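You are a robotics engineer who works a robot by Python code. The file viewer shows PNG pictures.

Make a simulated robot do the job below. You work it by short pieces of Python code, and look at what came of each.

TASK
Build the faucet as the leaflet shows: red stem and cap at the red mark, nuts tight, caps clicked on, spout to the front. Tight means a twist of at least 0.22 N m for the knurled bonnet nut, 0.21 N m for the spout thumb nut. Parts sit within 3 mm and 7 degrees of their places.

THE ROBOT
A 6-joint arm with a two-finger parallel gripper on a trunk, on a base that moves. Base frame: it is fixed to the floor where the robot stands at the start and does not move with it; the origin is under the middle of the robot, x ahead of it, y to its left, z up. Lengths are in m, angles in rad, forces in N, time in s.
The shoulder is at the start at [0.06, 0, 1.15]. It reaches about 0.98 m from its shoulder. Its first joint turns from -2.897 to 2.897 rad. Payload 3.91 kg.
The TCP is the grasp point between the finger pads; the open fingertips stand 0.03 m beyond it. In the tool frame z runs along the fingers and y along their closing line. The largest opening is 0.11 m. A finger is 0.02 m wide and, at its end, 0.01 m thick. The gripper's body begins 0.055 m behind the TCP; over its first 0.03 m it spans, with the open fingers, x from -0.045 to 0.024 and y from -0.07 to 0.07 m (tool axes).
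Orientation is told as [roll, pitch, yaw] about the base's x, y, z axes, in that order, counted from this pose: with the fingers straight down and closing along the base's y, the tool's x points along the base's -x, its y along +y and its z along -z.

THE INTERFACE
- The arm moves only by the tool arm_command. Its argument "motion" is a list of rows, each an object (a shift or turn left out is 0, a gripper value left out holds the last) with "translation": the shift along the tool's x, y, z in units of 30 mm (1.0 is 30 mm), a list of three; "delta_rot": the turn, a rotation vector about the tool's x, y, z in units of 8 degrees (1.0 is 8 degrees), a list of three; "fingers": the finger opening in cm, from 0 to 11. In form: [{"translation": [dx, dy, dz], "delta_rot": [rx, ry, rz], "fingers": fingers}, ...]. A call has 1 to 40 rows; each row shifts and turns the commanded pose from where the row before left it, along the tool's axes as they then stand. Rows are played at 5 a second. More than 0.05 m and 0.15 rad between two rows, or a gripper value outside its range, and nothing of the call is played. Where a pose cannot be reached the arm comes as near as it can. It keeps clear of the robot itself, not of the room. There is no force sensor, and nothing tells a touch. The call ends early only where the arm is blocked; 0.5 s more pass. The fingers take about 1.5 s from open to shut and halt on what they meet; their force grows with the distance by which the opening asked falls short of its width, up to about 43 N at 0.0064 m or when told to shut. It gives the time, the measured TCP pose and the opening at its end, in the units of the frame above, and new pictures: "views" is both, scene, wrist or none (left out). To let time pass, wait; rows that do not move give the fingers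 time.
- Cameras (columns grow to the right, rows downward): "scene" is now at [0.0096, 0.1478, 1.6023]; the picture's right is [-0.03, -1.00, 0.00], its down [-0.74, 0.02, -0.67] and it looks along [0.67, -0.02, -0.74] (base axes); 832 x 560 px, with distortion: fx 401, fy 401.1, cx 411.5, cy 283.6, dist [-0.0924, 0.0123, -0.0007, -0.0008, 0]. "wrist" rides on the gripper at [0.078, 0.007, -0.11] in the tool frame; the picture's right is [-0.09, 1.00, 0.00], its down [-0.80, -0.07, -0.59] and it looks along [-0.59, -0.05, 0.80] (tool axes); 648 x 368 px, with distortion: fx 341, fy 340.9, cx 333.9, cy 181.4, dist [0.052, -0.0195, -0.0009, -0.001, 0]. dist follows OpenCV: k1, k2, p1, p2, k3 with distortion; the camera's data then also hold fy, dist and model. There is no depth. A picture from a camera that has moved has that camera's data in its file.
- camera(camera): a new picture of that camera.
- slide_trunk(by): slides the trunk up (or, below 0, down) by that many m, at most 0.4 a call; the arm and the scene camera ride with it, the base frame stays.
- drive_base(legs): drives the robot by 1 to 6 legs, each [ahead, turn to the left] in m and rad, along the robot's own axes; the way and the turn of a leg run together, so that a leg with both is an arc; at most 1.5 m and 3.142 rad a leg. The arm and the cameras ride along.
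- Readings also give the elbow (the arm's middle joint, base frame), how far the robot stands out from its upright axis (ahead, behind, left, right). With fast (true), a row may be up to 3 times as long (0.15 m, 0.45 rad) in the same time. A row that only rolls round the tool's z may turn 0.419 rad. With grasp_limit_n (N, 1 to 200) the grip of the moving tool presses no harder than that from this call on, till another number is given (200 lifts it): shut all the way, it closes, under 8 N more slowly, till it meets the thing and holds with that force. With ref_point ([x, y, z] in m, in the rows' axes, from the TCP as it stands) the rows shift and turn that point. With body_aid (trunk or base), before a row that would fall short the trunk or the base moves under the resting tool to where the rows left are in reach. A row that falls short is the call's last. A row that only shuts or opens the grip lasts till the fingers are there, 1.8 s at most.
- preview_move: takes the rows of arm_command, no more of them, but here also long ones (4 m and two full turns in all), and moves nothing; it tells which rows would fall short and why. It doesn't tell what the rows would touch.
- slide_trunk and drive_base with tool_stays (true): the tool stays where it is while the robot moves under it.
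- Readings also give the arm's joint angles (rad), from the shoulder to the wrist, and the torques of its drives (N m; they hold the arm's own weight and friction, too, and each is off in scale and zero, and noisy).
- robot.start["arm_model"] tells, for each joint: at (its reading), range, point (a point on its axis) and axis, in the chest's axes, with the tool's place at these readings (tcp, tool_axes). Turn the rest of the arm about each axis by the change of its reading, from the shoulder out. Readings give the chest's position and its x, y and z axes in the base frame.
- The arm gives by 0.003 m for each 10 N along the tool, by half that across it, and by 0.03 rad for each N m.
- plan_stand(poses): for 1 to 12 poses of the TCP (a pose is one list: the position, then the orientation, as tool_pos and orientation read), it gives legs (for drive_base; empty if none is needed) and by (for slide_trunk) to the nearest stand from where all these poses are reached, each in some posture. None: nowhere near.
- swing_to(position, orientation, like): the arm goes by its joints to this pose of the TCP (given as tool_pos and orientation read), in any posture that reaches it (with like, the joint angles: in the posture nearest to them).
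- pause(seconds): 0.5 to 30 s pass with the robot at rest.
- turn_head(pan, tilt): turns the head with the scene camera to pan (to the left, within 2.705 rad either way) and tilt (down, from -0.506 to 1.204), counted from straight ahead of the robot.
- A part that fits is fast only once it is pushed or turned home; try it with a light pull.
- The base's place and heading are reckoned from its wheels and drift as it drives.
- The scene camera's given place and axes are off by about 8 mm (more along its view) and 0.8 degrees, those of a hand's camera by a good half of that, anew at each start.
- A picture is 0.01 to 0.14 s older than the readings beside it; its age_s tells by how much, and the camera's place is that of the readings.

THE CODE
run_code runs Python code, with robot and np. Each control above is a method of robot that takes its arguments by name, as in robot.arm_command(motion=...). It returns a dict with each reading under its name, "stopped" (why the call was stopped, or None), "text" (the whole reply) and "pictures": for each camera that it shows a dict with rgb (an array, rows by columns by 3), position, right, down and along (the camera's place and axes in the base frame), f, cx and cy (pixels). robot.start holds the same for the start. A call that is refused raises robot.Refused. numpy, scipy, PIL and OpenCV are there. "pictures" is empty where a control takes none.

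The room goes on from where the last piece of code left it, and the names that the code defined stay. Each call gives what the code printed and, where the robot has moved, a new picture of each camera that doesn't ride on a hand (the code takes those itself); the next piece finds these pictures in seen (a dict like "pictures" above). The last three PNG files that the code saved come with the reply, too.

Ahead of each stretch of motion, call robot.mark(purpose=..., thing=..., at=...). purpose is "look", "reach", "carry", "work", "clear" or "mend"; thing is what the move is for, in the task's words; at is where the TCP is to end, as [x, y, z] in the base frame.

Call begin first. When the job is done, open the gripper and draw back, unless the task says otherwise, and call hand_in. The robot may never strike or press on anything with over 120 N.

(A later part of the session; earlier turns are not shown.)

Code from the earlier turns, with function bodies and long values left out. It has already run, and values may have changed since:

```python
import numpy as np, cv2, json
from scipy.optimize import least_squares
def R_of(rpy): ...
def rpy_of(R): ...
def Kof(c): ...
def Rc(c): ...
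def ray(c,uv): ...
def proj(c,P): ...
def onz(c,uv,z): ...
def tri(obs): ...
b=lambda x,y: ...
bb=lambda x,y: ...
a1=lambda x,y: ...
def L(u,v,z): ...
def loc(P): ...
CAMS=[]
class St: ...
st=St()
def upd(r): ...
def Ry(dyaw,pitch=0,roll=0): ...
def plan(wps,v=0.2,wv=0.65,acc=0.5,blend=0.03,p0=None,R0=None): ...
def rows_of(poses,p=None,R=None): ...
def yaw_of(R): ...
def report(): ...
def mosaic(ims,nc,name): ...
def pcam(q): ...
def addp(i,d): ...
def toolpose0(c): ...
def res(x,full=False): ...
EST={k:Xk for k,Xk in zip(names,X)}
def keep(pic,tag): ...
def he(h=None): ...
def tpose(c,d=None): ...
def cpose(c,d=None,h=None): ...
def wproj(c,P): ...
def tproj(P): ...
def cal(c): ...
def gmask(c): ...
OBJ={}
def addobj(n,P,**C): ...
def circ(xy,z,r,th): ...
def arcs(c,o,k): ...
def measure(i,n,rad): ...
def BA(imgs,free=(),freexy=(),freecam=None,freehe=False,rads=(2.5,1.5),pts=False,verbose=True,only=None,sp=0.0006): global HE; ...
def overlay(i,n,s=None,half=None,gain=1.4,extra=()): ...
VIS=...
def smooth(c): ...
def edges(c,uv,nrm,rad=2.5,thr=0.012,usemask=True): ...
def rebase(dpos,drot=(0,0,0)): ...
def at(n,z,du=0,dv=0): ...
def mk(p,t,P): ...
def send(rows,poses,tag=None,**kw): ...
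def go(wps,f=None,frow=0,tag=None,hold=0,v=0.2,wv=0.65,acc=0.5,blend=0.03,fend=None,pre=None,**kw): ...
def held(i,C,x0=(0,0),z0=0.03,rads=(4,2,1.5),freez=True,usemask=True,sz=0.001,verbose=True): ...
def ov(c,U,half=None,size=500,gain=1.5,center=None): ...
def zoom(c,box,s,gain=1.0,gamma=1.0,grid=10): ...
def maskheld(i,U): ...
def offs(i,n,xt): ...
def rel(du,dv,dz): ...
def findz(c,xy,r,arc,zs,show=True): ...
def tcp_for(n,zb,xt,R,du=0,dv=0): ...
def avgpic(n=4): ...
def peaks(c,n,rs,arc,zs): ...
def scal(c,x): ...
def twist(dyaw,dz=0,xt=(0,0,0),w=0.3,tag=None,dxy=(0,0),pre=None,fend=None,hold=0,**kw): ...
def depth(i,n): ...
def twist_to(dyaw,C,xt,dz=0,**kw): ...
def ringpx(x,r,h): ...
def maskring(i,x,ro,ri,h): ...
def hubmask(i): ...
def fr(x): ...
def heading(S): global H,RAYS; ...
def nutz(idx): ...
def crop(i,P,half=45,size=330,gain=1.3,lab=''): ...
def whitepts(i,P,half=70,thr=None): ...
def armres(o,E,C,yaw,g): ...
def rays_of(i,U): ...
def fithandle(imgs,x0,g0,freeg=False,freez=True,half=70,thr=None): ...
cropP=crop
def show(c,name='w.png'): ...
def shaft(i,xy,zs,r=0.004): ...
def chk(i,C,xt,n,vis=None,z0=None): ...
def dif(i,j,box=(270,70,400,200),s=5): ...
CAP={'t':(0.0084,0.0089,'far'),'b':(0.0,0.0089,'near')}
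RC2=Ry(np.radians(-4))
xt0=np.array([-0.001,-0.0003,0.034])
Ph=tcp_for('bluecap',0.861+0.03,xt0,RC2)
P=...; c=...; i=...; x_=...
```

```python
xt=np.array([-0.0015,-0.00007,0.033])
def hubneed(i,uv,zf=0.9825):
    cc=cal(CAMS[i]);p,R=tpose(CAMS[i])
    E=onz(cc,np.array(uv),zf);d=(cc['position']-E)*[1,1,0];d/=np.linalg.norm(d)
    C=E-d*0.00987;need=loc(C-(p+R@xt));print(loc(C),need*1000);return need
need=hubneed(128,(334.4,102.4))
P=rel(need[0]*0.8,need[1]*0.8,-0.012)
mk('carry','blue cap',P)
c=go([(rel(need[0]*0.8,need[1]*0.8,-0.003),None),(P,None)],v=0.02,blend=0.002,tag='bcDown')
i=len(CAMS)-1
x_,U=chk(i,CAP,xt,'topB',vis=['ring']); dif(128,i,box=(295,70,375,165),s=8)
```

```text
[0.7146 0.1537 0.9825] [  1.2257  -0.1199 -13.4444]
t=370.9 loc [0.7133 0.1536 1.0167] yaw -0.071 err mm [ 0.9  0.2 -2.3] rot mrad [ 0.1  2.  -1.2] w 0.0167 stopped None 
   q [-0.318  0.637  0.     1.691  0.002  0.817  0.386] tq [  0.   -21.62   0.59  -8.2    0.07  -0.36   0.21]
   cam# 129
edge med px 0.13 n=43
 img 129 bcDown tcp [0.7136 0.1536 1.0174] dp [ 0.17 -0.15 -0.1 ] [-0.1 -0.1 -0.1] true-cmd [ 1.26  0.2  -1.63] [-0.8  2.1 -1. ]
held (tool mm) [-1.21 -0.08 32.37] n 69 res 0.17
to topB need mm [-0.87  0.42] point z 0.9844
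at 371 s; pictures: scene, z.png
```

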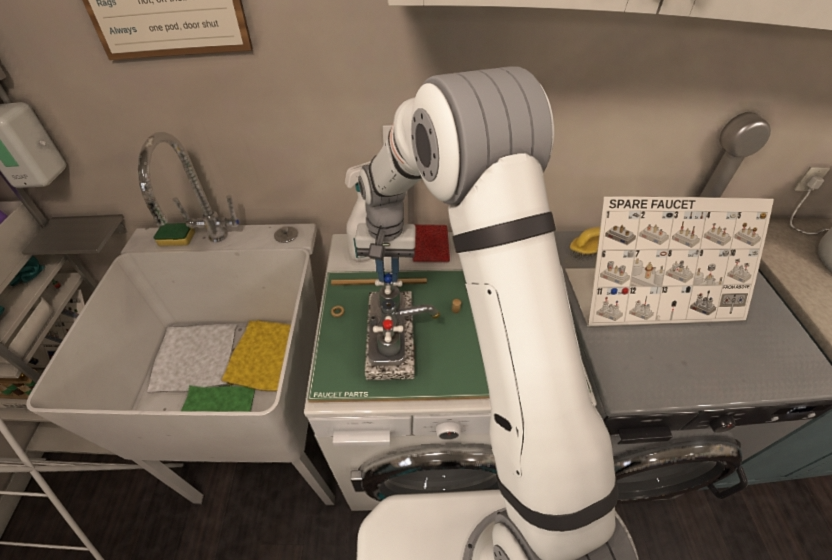

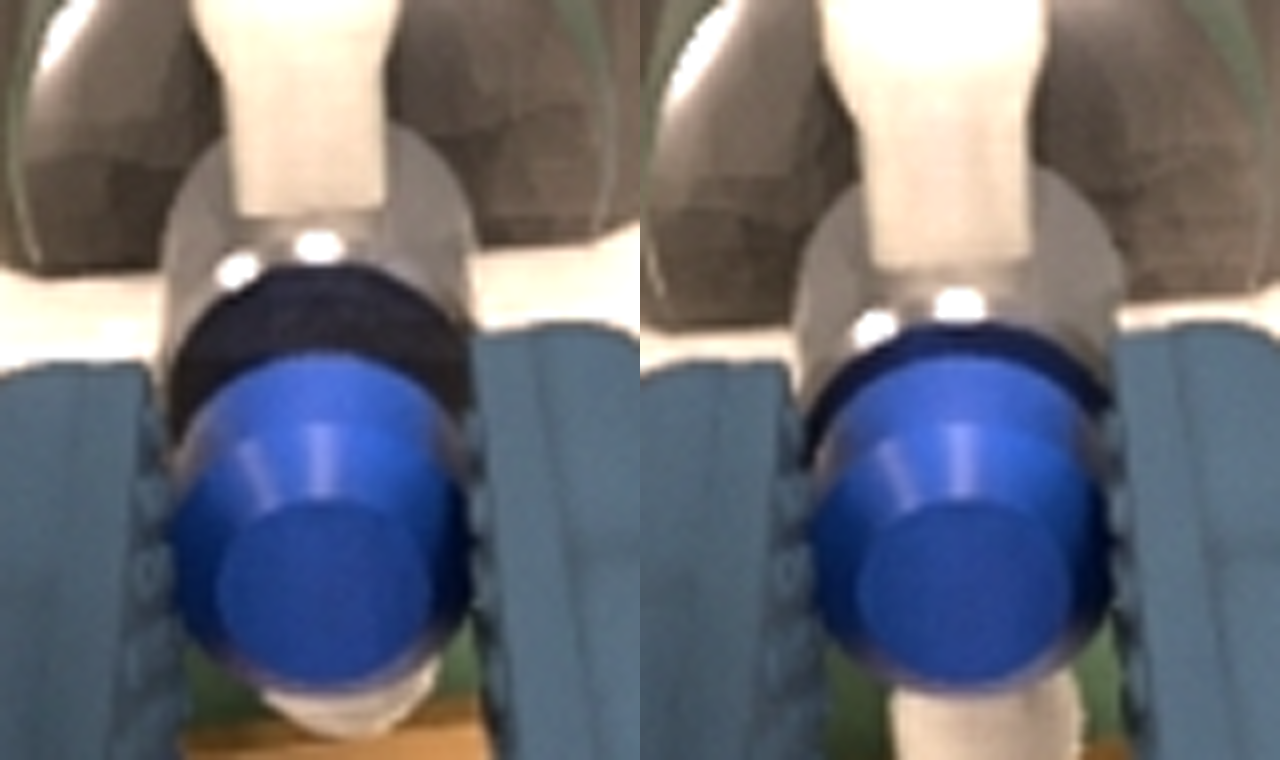

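```python
P=rel(-0.0002,0.0,-0.0112)
mk('work','blue cap',tcp_for('topB',0.982,xt,RC2))
c=go([(P,None)],v=0.015,tag='bcPress',grasp_limit_n=45,pre=0)
i=len(CAMS)-1
x_,U=chk(i,CAP,xt,'topB',vis=['ring']); dif(129,i,box=(295,70,375,165),s=8)
```

```text
t=372.6 loc [0.7134 0.1544 1.0151] yaw -0.072 err mm [1.2 1.  7.3] rot mrad [ 1.7 -4.1 -2.2] w 0.0164 stopped None 
   q [-0.318  0.641  0.     1.693  0.002  0.805  0.386] tq [  0.24 -10.96   0.7   -3.44   0.26  -0.69   0.16]
   cam# 130
edge med px 0.08 n=43
 img 130 bcPress tcp [0.7136 0.1542 1.015 ] dp [0.53 0.04 0.24] [ 0.1 -0.2 -0.2] true-cmd [1.45 0.85 7.15] [ 1.6 -4.8 -2.3]
held (tool mm) [-1.29 -0.08 32.44] n 71 res 0.23
to topB need mm [-1.09 -0.3 ] point z 0.9820
at 373 s; pictures: scene, z.png
```

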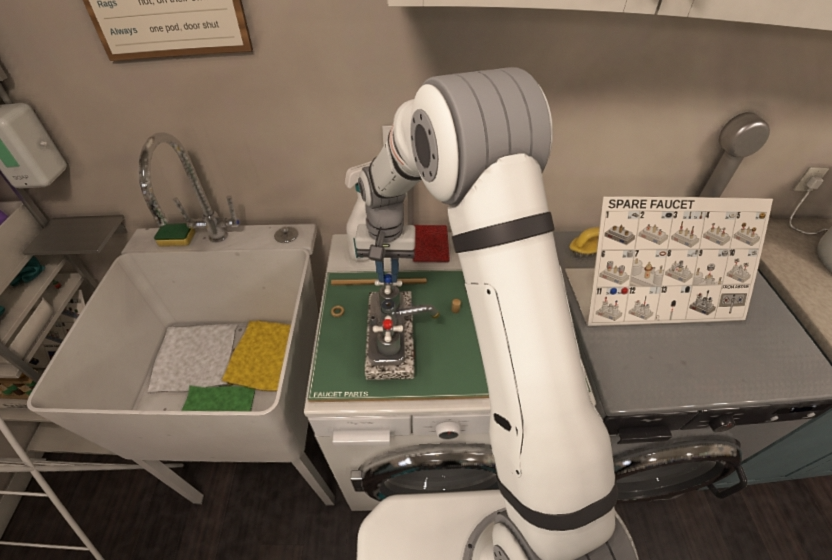

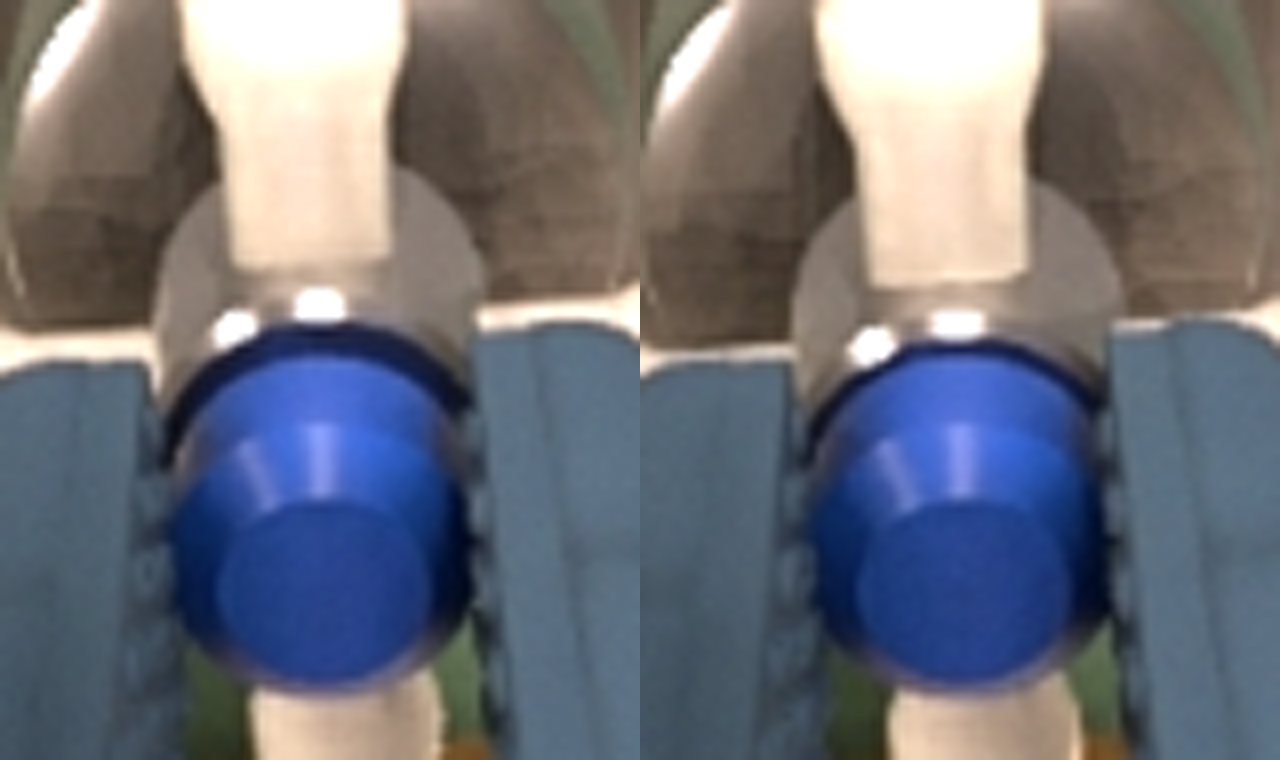

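```python
P=rel(0,0,0.012)
mk('work','blue cap',P)
c=go([(P,None)],v=0.02,tag='bcPull')
i=len(CAMS)-1
x_,U=chk(i,CAP,xt,'topB',vis=['ring']); dif(130,i,box=(295,50,375,165),s=8)
```

```text
t=374.0 loc [0.7135 0.1534 1.0184] yaw -0.069 err mm [ 1.4  0.1 -1.4] rot mrad [4.1 1.7 0.8] w 0.0164 stopped None 
   q [-0.318  0.634  0.     1.693  0.003  0.815  0.386] tq [  0.39 -22.18   0.75  -8.46   0.08  -0.26   0.22]
   cam# 131
edge med px 0.11 n=43
 img 131 bcPull tcp [0.7138 0.1537 1.0182] dp [ 0.35 -0.96 -0.37] [-0.6 -0.1 -0.2] true-cmd [ 1.6   0.35 -1.61] [ 2.   0.5 -0.7]
held (tool mm) [-1.29 -0.11 32.43] n 71 res 0.2
to topB need mm [-1.07  0.19] point z 0.9852
at 374 s; pictures: scene, z.png
```

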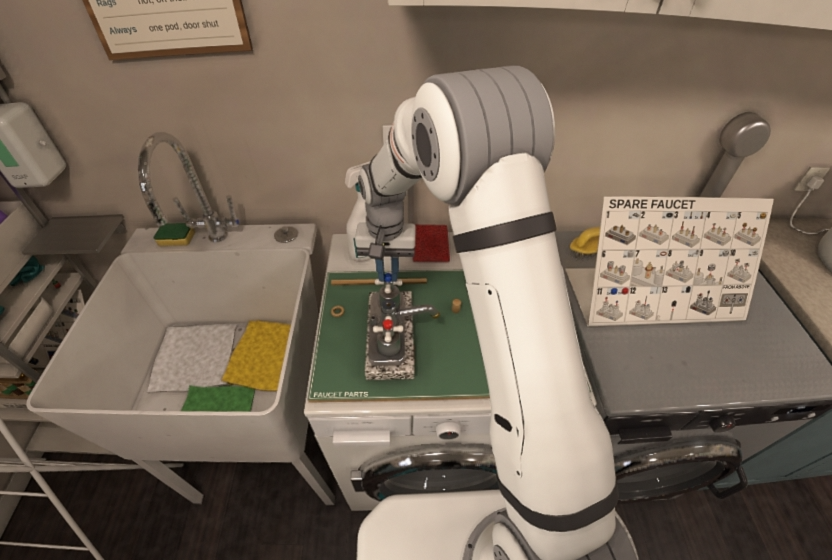

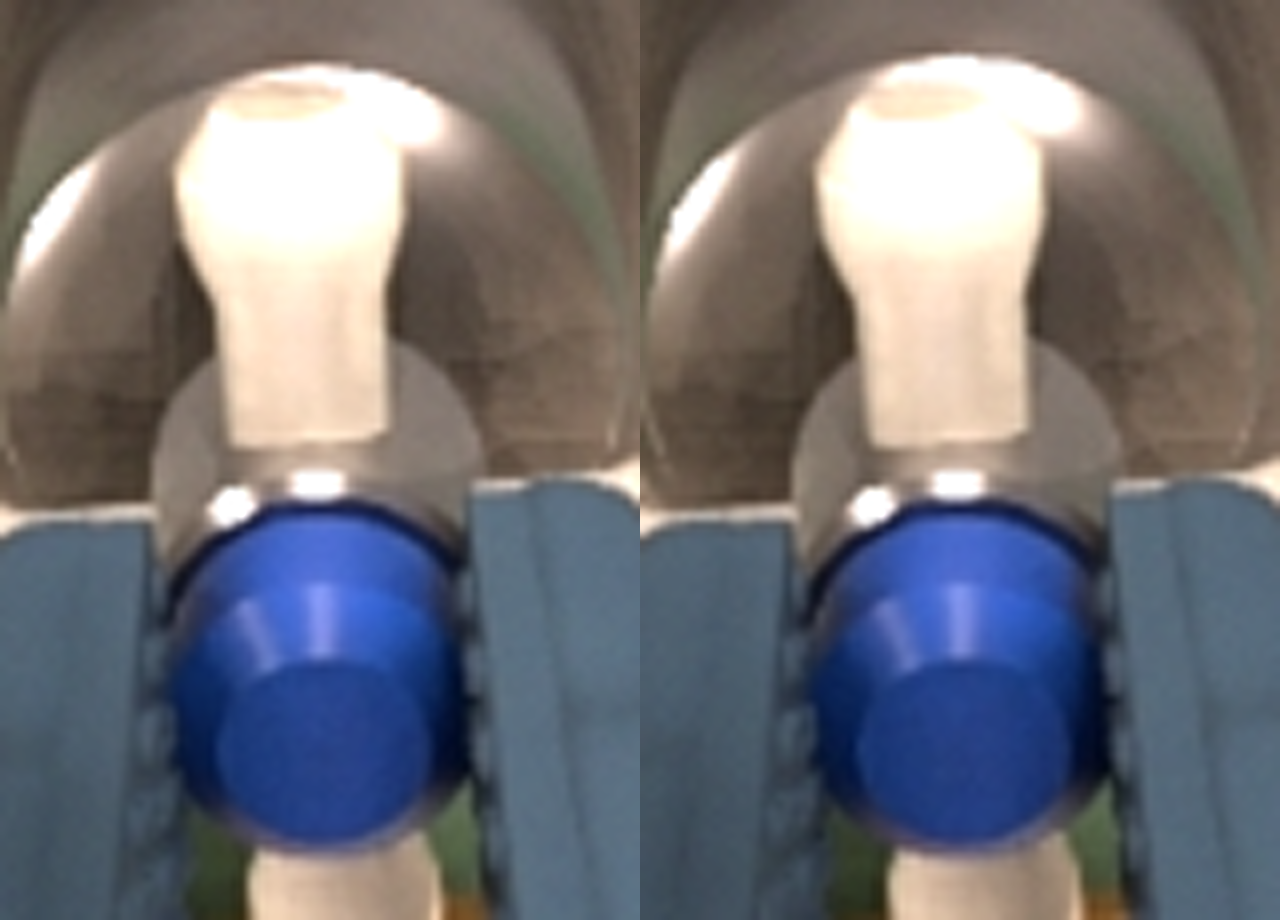

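```python
rt=EST['rodtop'];rb=L(0.8105,-0.057,0.882)
def seenin(P,ymax=215):
    out=[]
    for i,c in enumerate(CAMS):
        cc=cal(c);D=P-cc['position'];d=np.linalg.norm(D)
        if D@cc['along']/d<0.6: continue
        u=wproj(c,P[None])[0]
        if 8<u[0]<640 and 5<u[1]<ymax and not gmask(c)[int(u[1]),int(u[0])]: out.append((i,tuple(np.round(u).astype(int).tolist()),round(float(d),3)))
    return out
print('top',seenin(rt)); print('mid',seenin((rt+rb)/2)); print('bot',seenin(rb))
kn=L(0.545,-0.154,0.875); print('knob',seenin(kn))
```

```text
top [(0, (356, 206), 0.523), (9, (133, 210), 0.291), (10, (126, 58), 0.134), (23, (258, 124), 0.084), (28, (284, 104), 0.089)]
mid [(0, (355, 189), 0.554), (9, (157, 176), 0.319), (10, (175, 24), 0.169), (11, (49, 59), 0.106), (20, (27, 199), 0.328), (21, (20, 208), 0.325), (23, (281, 63), 0.121), (24, (266, 107), 0.091), (28, (299, 58), 0.128), (29, (284, 97), 0.089), (76, (82, 104), 0.18), (77, (21, 145), 0.152), (78, (19, 146), 0.152)]
bot [(0, (354, 174), 0.587), (9, (176, 149), 0.35), (11, (134, 16), 0.139), (20, (64, 165), 0.353), (21, (58, 172), 0.35), (22, (42, 186), 0.339), (23, (293, 30), 0.16), (24, (286, 54), 0.128), (28, (307, 31), 0.168), (29, (299, 53), 0.128), (41, (38, 214), 0.33), (76, (132, 70), 0.212), (77, (96, 95), 0.181), (78, (94, 96), 0.181), (107, (611, 129), 0.362), (108, (624, 138), 0.353), (109, (630, 142), 0.349), (110, (633, 143), 0.347), (111, (633, 143), 0.348), (112, (630, 141), 0.348), (113, (631, 143), 0.347), (128, (130, 194), 0.382), (129, (124, 201), 0.374), (130, (121, 202), 0.372), (131, (123, 200), 0.374)]
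knob [(0, (266, 5), 0.499), (1, (97, 29), 0.43), (50, (586, 15), 0.202), (63, (230, 45), 0.155), (64, (231, 43), 0.155), (67, (471, 30), 0.158), (68, (474, 28), 0.158)]
at 374 s; pictures: none, as the robot has not moved
```

```python
ims=[cropP(23,(rt+rb)/2+[0,0,0.008],half=75,size=440),cropP(28,(rt+rb)/2+[0,0,0.008],half=75,size=440),cropP(10,(rt+rb)/2+[0,0,0.015],half=75,size=440),cropP(9,(rt+rb)/2,half=55,size=440),cropP(76,(rt+rb)/2-[0,0,0.01],half=75,size=440),cropP(107,rb+[0,0,0.01],half=40,size=440),cropP(63,kn,half=40,size=440,gain=2.5),cropP(67,kn,half=40,size=440,gain=2.5),cropP(50,kn,half=40,size=440,gain=2.5)]
mosaic(ims,3,'m.png')
```

```text
at 374 s; pictures: m.png
```

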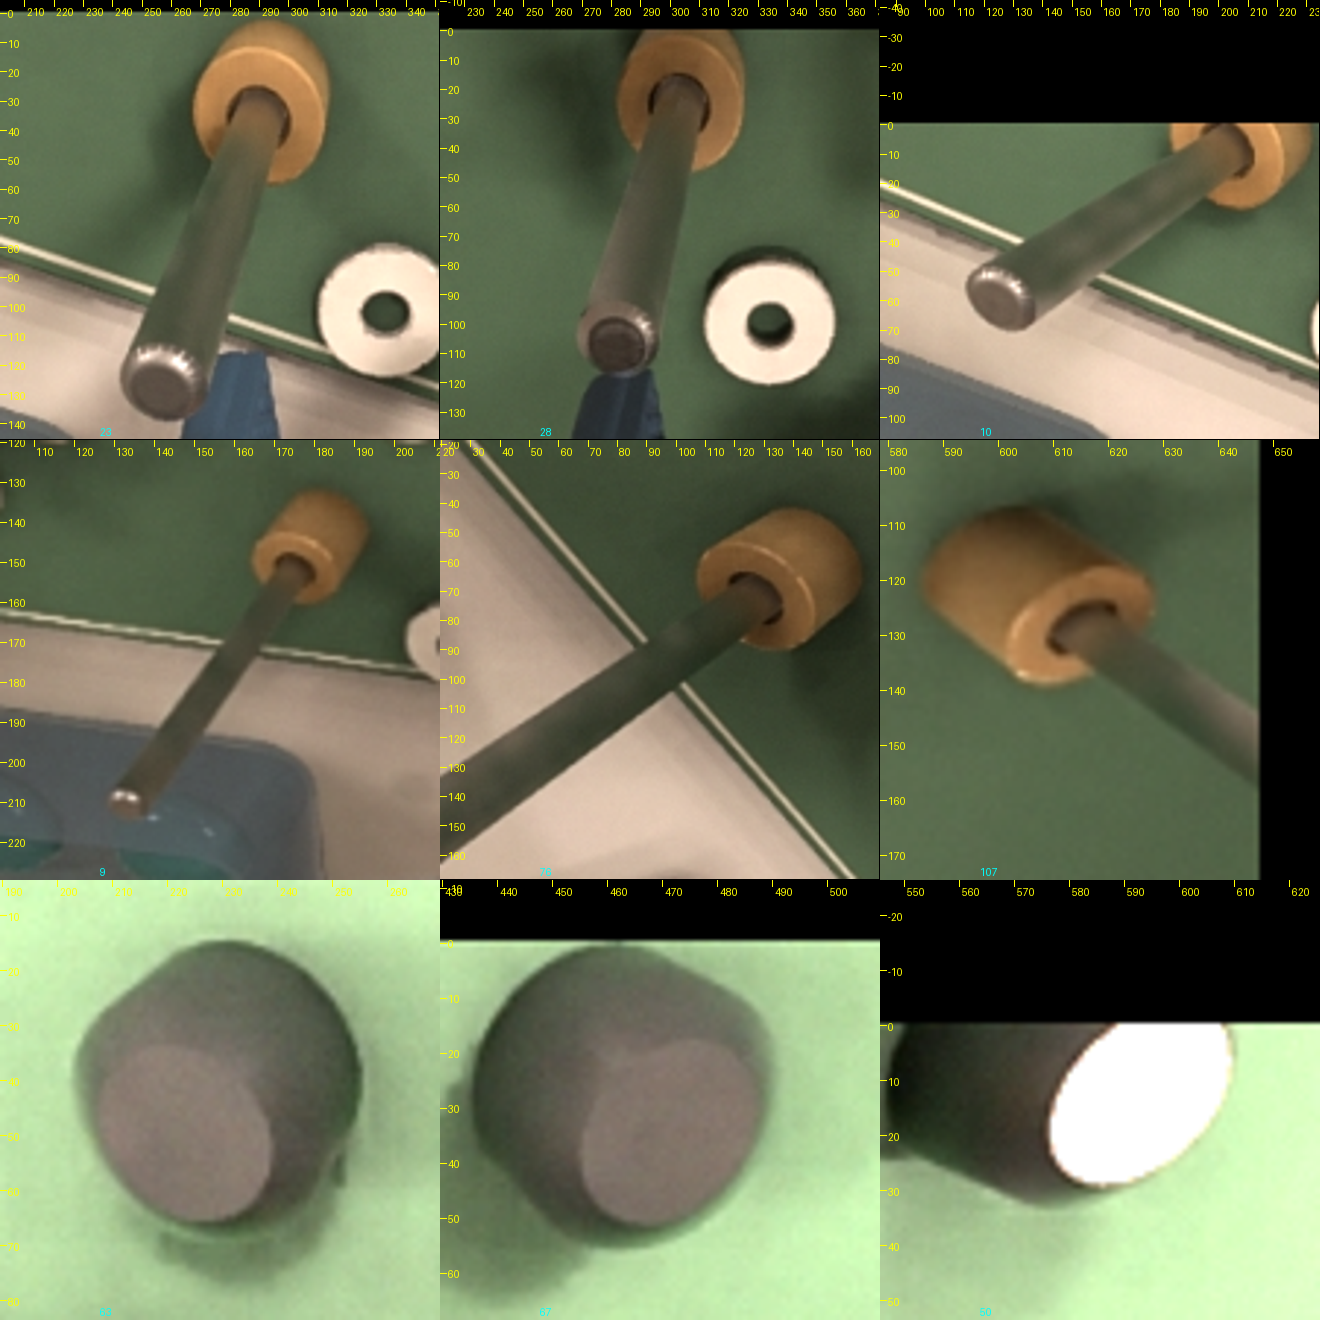

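```python
Pt,e=tri([(cal(CAMS[j]),uv) for j,uv in {23:(255.3,128.3),28:(281.8,107),10:(124.8,60.8),9:(132.3,211.5)}.items()]);print('top',loc(Pt),e)
Ph_,e=tri([(cal(CAMS[j]),uv) for j,uv in {23:(289,34.5),107:(613,128),76:(127,72),9:(174.3,151.5),28:(303.5,25.5)}.items()]);print('holder',loc(Ph_),e)
# rod silhouettes: edge points
def rodfit(imgs,A,B,r=0.003,rad=3,s=np.linspace(0.12,0.9,14)):
    x=np.r_[A[:2],B[:2],r]
    for rad in (rad,2,1.5):
        obs=[]
        for i in imgs:
            c=CAMS[i];o=cal(c)['position'];A_=np.r_[x[:2],A[2]];B_=np.r_[x[2:4],B[2]];a=(B_-A_)/np.linalg.norm(B_-A_)
            for sg in (-1,1):
                Q=A_+s[:,None]*(B_-A_);n=np.cross(a,Q-o);n/=np.linalg.norm(n,axis=1)[:,None]
                uv=wproj(c,Q+sg*x[4]*n);nr=wproj(c,Q+sg*(x[4]+1e-4)*n)-uv;tt=wproj(c,Q+sg*x[4]*n+a*1e-4)-uv;tt/=np.linalg.norm(tt,axis=1)[:,None]
                nr=np.stack([tt[:,1],-tt[:,0]],1)
                ins=(uv[:,0]>4)&(uv[:,0]<643)&(uv[:,1]>4)&(uv[:,1]<300)
                if not ins.any(): continue
                E,ok=edges(c,uv[ins],nr[ins],rad,usemask=True)
                if ok.any(): obs.append(rays_of(i,E[ok]))
        def f(x):
            A_=np.r_[x[:2],A[2]];B_=np.r_[x[2:4],B[2]];a=(B_-A_)/np.linalg.norm(B_-A_);out=[]
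            for o,E in obs:
                n=np.cross(a,E);n/=np.linalg.norm(n,axis=1)[:,None];e=(np.abs(n@(A_-o))-x[4])/0.0003;out.append(np.sign(e)*np.sqrt(np.log1p(e**2)))
            return np.concatenate(out)
        sol=least_squares(f,x,x_scale=0.001);x=sol.x
    A_=np.r_[x[:2],A[2]];B_=np.r_[x[2:4],B[2]]
    print('rod',loc(A_),loc(B_),'r %.2f'%(x[4]*1000),'n',len(sol.fun),'med',np.median(np.abs(sol.fun)));return A_,B_,x[4]
RA_,RB_,rr_=rodfit([9,10,23,28,76,77,107,128,129],Ph_,Pt)
Pk,e=tri([(cal(CAMS[j]),uv) for j,uv in {63:(223.3,49.5),67:(471.3,34.3),50:(593,11)}.items()]);print('knobtop',loc(Pk),e)
addobj('knob',Pk,f=(Pk[2],0.0065,'all'),t=(Pk[2]-0.004,0.0095,'far'),b=(0.861,0.0095,'near'))
for j in (63,67,64,68): VIS[j]=list(VIS.get(j,[]))+['knob']
BA([63,67,64,68],free=['knob'],freecam=[],only=['knob'],rads=(4,2.5,1.5))
mosaic([overlay(63,'knob',500,gain=2.5),overlay(67,'knob',500,gain=2.5)],2,'m.png')
```

```text
top [ 0.8132 -0.0576  0.9657] [array([ 1.5, -0.3]), array([ 0.8, -0.5]), array([-1.1,  0. ]), array([0.3, 0.2])]
holder [ 0.8129 -0.0577  0.8823] [array([1. , 0.4]), array([ 2., -0.]), array([ 0.3, -1.1]), array([ 0.9, -0.2]), array([1. , 0.2])]
rod [ 0.8129 -0.0568  0.8823] [ 0.8138 -0.0579  0.9657] r 3.39 n 176 med 0.4994082028217418
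knobtop [ 0.5448 -0.1559  0.88  ] [array([-0.4, -0.2]), array([-1.5, -0.2]), array([-0.3,  1.8])]
edge med px 0.33 n=315
  knob [ 0.545  -0.1556] sd [0.04 0.03] {'f': (0.8813, 6.06), 't': (0.8749, 9.05), 'b': (0.8614, 8.87)}
at 374 s; pictures: m.png
```

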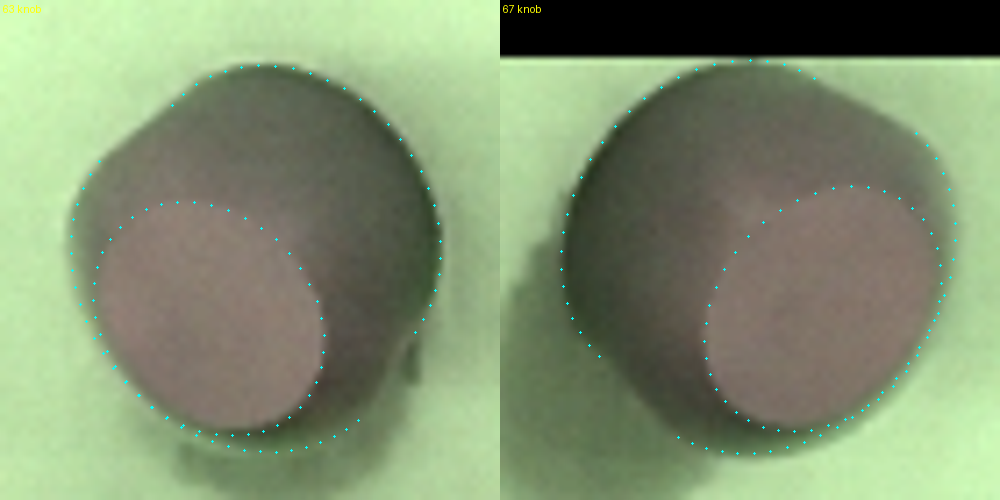

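```python
mk('clear','blue cap',rel(0,0,0.03))
go([(rel(0,0,-0.0062),None)],v=0.02,fend=2.6)
addobj('rodtop',L(0.8134,-0.0577,0),f=(0.9657,0.0023,'all'),t=(0.9647,0.0033,'far'))
addobj('holder',L(0.8129,-0.0577,0),o=(0.8823,0.0093,'all'),b=(0.861,0.0093,'near'))
xt0=np.array([-0.001,-0.0001,0.003])
Ph=tcp_for('rodtop',0.9657+0.037,xt0,RC2,du=-0.001)
mk('reach','lift rod',tcp_for('rodtop',0.9657,xt0,RC2))
c=go([(rel(0,0,0.03),None),(np.r_[Ph[:2],1.035],RC2),(Ph,RC2)],tag='hoverRod',blend=0.018)
show(c); i=len(CAMS)-1
VIS[i]=['holder']; BA([i],rads=(4,2.5,1.5)); offs(i,'rodtop',xt0)
mosaic([overlay(i,'rodtop',450,half=16),overlay(i,'holder',450)],2,'m.png')
```

```text
t=375.4 loc [0.7134 0.1525 1.0125] yaw -0.071 err mm [ 1.3 -0.8 -1.1] rot mrad [ 5.  -0.4 -1.2] w 0.0265 stopped None 
   q [-0.318  0.641  0.     1.698  0.005  0.799  0.384] tq [  0.06 -22.04   0.75  -7.97   0.12  -0.41   0.22]
t=377.9 loc [ 0.8119 -0.0591  1.0054] yaw -0.071 err mm [ 0.5 -1.5 -0.3] rot mrad [ 5.  -0.4 -1.2] w 0.0265 stopped None 
   q [0.058 0.803 0.    1.407 0.005 0.93  0.009] tq [ -0.22 -25.45   0.64  -8.24   0.11  -0.38   0.25]
   cam# 132
edge med px 0.26 n=54
 img 132 hoverRod tcp [ 0.8112 -0.0585  1.0048] dp [-0.58 -0.04 -0.29] [-0.   0.3  0. ] true-cmd [-0.2  -0.97 -0.9 ] [ 4.9 -0.2 -1.9]
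to rodtop need mm [1.2  0.96] point z 1.0018
at 378 s; pictures: scene, w.png, m.png
```

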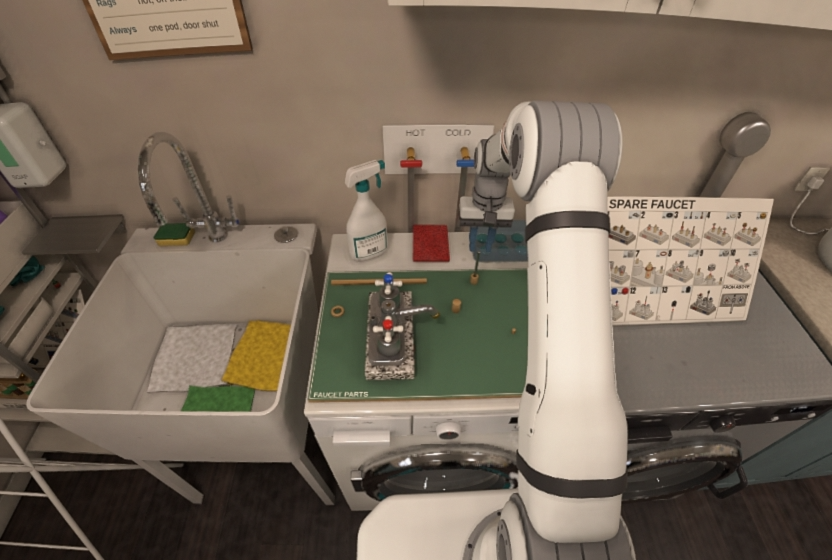

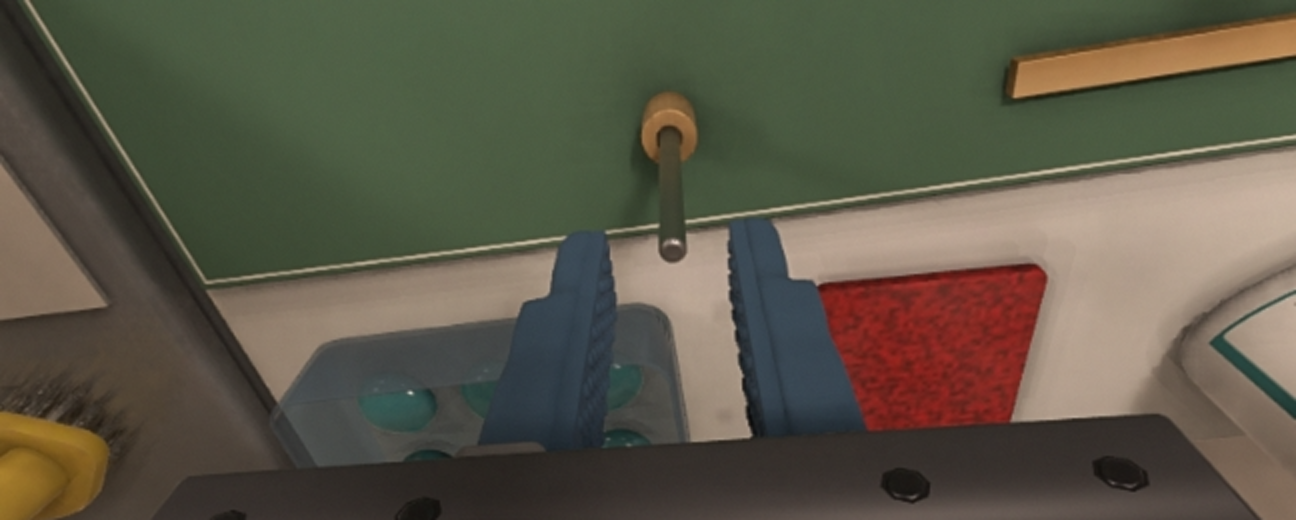

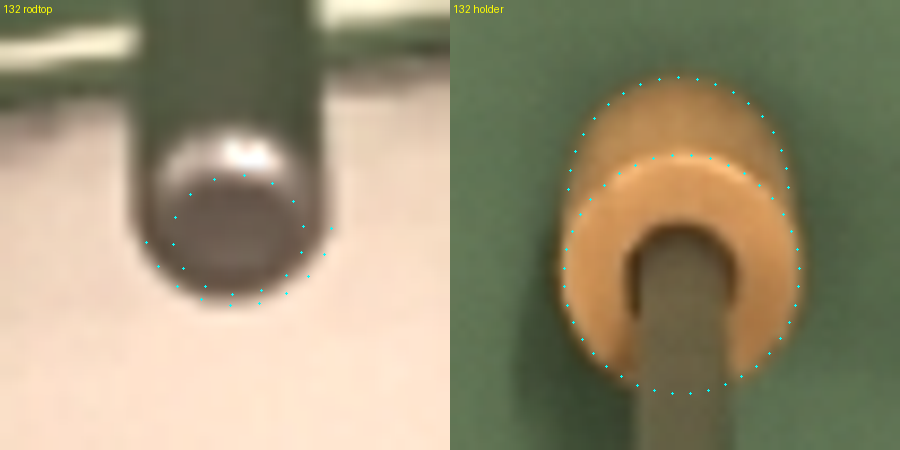

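```python
P=rel(0.0008,0.0006,-0.036)
mk('reach','lift rod',P)
c=go([(P,None)],v=0.08,fend=0,grasp_limit_n=18,tag='gripRod')
show(c); i=len(CAMS)-1
VIS[i]=['holder']; BA([i],rads=(4,2.5,1.5)); offs(i,'holder',xt0)
p,R=tpose(c)
mosaic([overlay(i,'rodtop',450,half=22),overlay(i,'holder',450)],2,'m.png')
print('top tool',R.T@(at('rodtop',0.9657)-p)*1000,'bottom tool',R.T@(at('holder',0.861)-p)*1000)
```

```text
t=380.9 loc [ 0.8132 -0.0578  0.968 ] yaw -0.069 err mm [ 1.  -0.9 -1.7] rot mrad [2.1 1.9 0.8] w 0.0062 stopped None 
   q [0.054 0.86  0.    1.408 0.    0.874 0.014] tq [  0.21 -26.37   0.74  -8.49   0.31  -0.36   0.11]
   cam# 133
edge med px 0.37 n=62
 img 133 gripRod tcp [ 0.8127 -0.0572  0.9684] dp [-0.51  0.96 -0.39] [ 0.3  0.3 -0. ] true-cmd [ 0.49 -0.32 -1.27] [ 1.2  1.  -0.6]
to holder need mm [-0.79 -0.29] point z 0.9654
top tool [-0.7322 -0.4064  2.724 ] bottom tool [ -0.3475  -0.5646 107.4244]
at 381 s; pictures: scene, w.png, m.png
```

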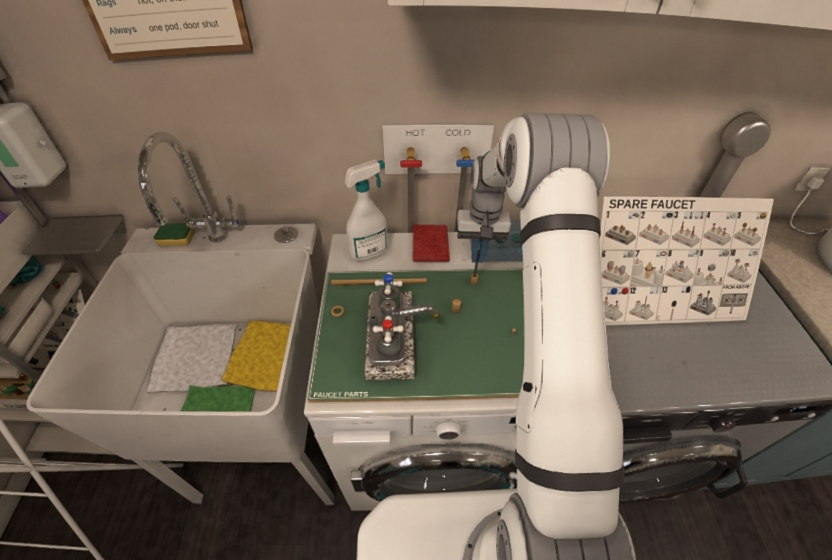

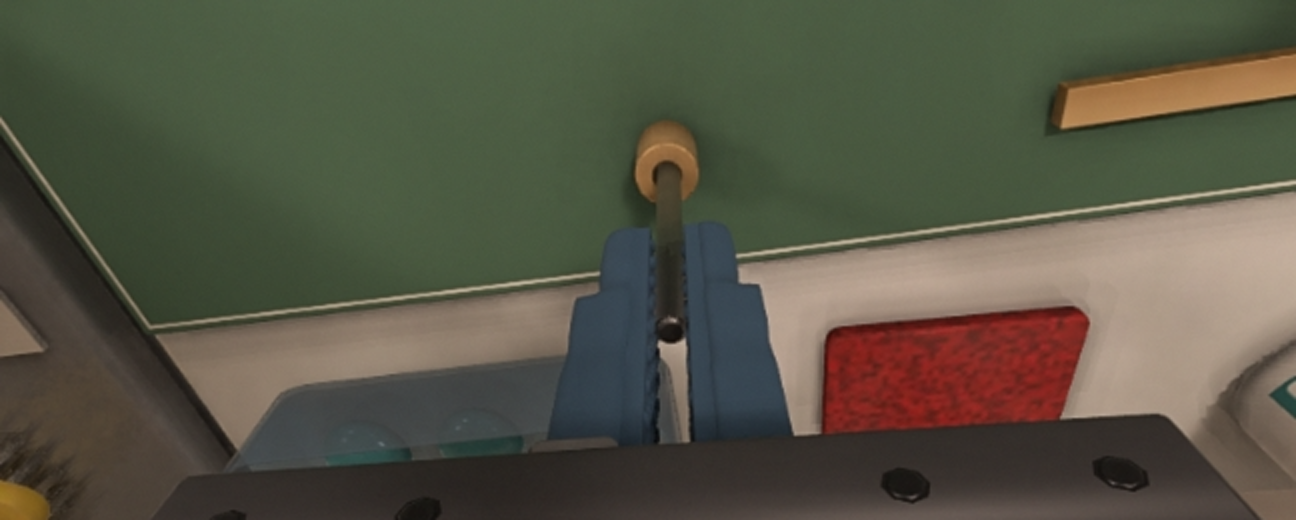

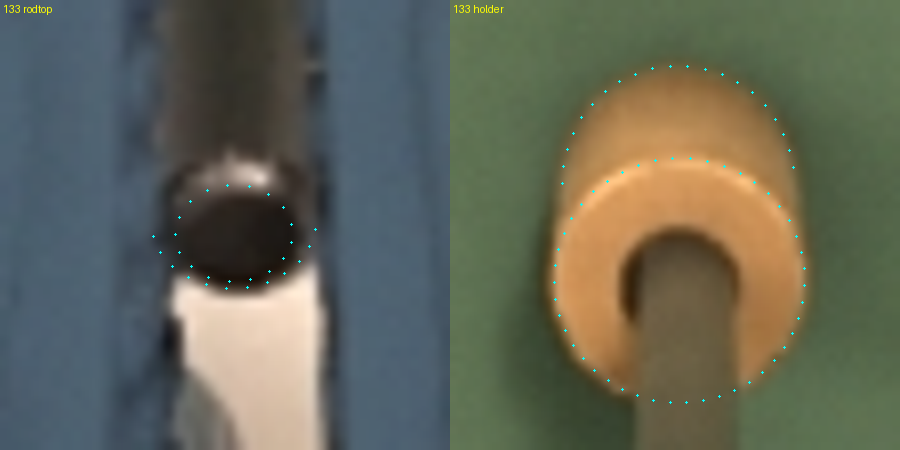

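```python
xt=np.array([-0.00035,0.0,0.1074])
P=tcp_for('guide',0.940,xt,RC2,du=-0.0005,dv=-0.0003)
mk('carry','lift rod',tcp_for('guide',0.91,xt,RC2))
c=go([(np.r_[st.cp[:2],1.115],None),(np.r_[P[:2],1.118],RC2),(P,RC2)],tag='rodOver',blend=0.03)
show(c); i=len(CAMS)-1
VIS[i]=['ring']; BA([i]); offs(i,'guide',xt)
Ur=tproj(np.array([[xt[0]+0.0033*np.cos(t),xt[1]+0.0033*np.sin(t),xt[2]] for t in np.linspace(-1.6,1.6,11)]))
o=OBJ['guide'];Ug=np.concatenate([wproj(c,circ(o['xy'],0.9299,r,np.linspace(0,6.28,24))) for r in (0.00648,0.00385)])
m=Ur.mean(0)
mosaic([ov(c,np.r_[Ur,Ug],22,600,1.6,center=m),zoom(c,(int(m[0])-22,int(m[1])-22,int(m[0])+22,int(m[1])+22),600/44,1.6)],2,'m.png')
```

```text
t=384.6 loc [0.6551 0.1889 1.0471] yaw -0.069 err mm [ 1.2  1.  -0.3] rot mrad [4.1 1.7 0.8] w 0.0062 stopped None 
   q [-0.417  0.506  0.     1.829  0.002  0.806  0.483] tq [  0.43 -19.86   0.81  -7.95   0.19  -0.23   0.16]
   cam# 134
edge med px 0.12 n=38
 img 134 rodOver tcp [0.6552 0.1882 1.0472] dp [-0.19 -0.44 -0.21] [-0.3  0.1 -0. ] true-cmd [ 1.32  0.32 -0.19] [ 2.7  1.8 -0.4]
to guide need mm [-0.63 -0.31] point z 0.9398
at 385 s; pictures: scene, w.png, m.png
```

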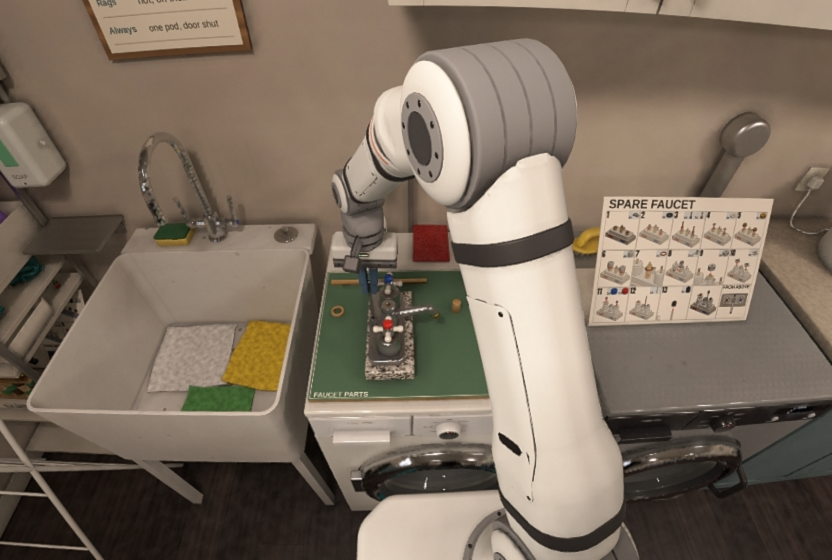

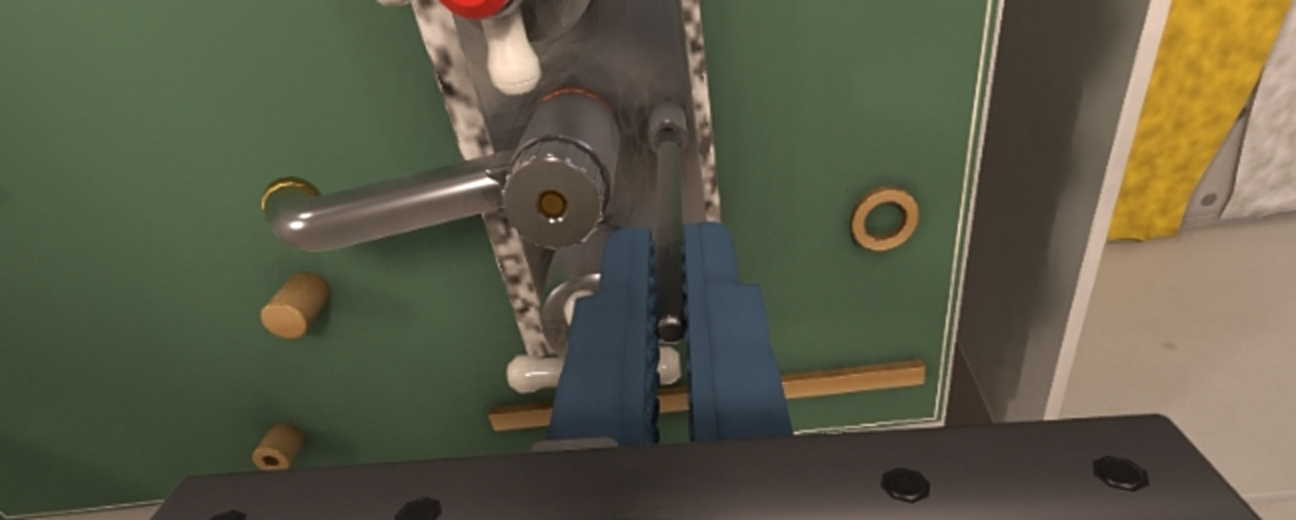

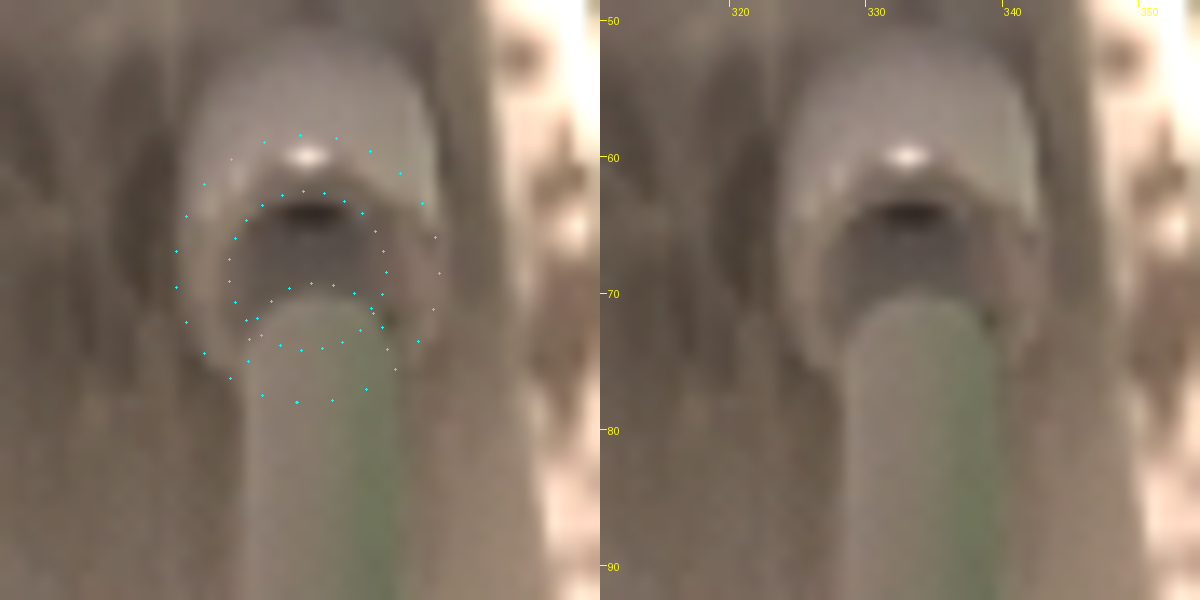

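```python
P=rel(-0.0004,-0.0005,-0.0145)
mk('carry','lift rod',P)
c=go([(rel(-0.0004,-0.0005,-0.004),None),(P,None)],v=0.02,blend=0.002,tag='rodIn')
i=len(CAMS)-1
VIS[i]=['ring','stud']; BA([i]); offs(i,'guide',xt)
dif(134,i,box=(305,45,365,180),s=7)
```

```text
t=386.1 loc [0.6545 0.1864 1.0315] yaw -0.069 err mm [ 1.  -0.9 -1.4] rot mrad [4.1 1.7 0.8] w 0.0062 stopped None 
   q [-0.415  0.531  0.     1.843  0.002  0.77   0.483] tq [  0.62 -19.35   0.6   -8.23   0.24  -0.18   0.16]
   cam# 135
edge med px 0.10 n=55
 img 135 rodIn tcp [0.6546 0.1876 1.0311] dp [-0.16  0.25 -0.33] [-0.  -0.1 -0.2] true-cmd [ 1.04  0.23 -1.8 ] [ 2.6  1.4 -0.4]
to guide need mm [0.01 0.29] point z 0.9237
at 386 s; pictures: scene, z.png
```

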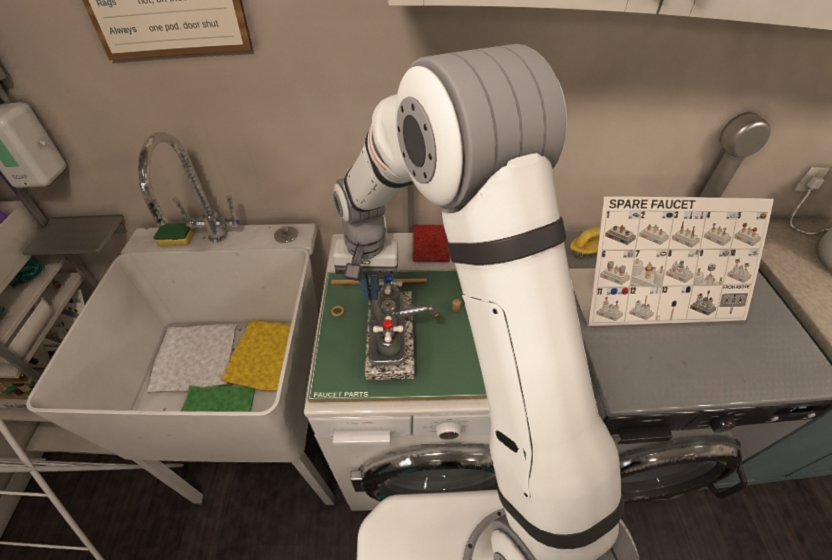

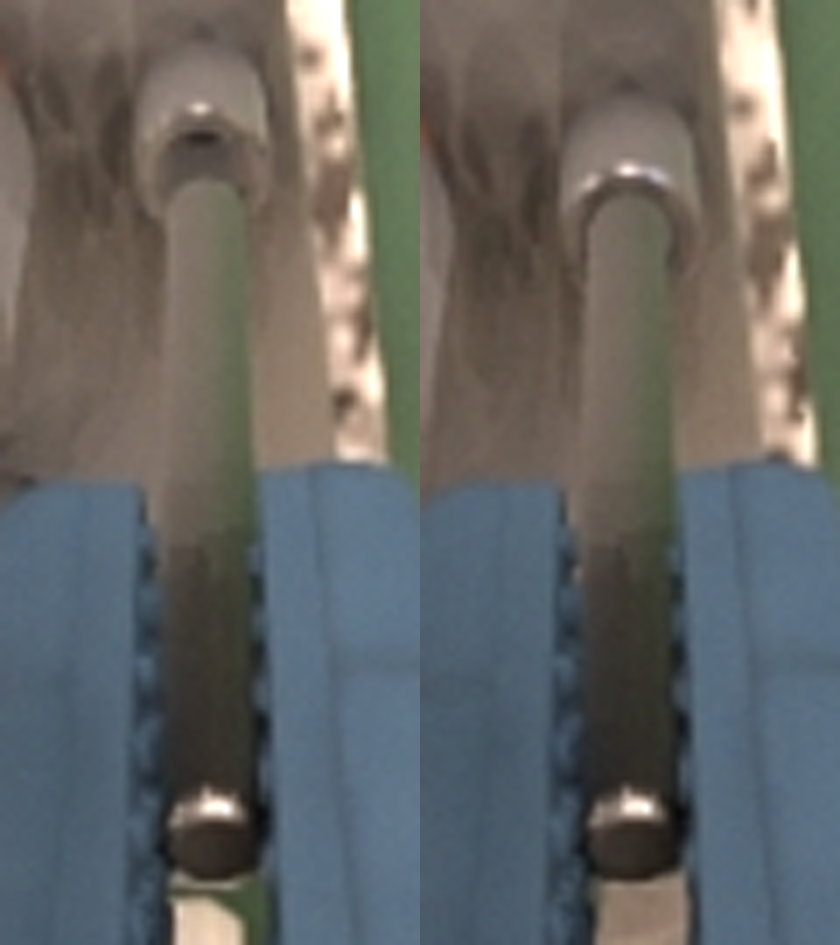

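```python
P=rel(0,0,-0.0185)
mk('carry','lift rod',P)
c=go([(P,None)],v=0.02,tag='rodDown')
i=len(CAMS)-1
VIS[i]=['ring','stud']; BA([i]); offs(i,'guide',xt)
dif(135,i,box=(305,45,365,180),s=7); show(c)
```

```text
t=387.8 loc [0.6542 0.1886 1.0149] yaw -0.072 err mm [0.7 1.2 0.5] rot mrad [ 4.1  0.7 -2.2] w 0.0062 stopped None 
   q [-0.415  0.557  0.     1.85   0.009  0.735  0.478] tq [  1.02 -16.44   0.9   -5.96   0.05  -0.43   0.13]
   cam# 136
edge med px 0.08 n=59
 img 136 rodDown tcp [0.6543 0.1882 1.0155] dp [-0.46 -0.31  0.23] [0.2 0.  0.1] true-cmd [0.82 0.83 1.15] [ 4.1  0.4 -2.6]
to guide need mm [ 0.12 -0.47] point z 0.9081
at 388 s; pictures: scene, z.png, w.png
```

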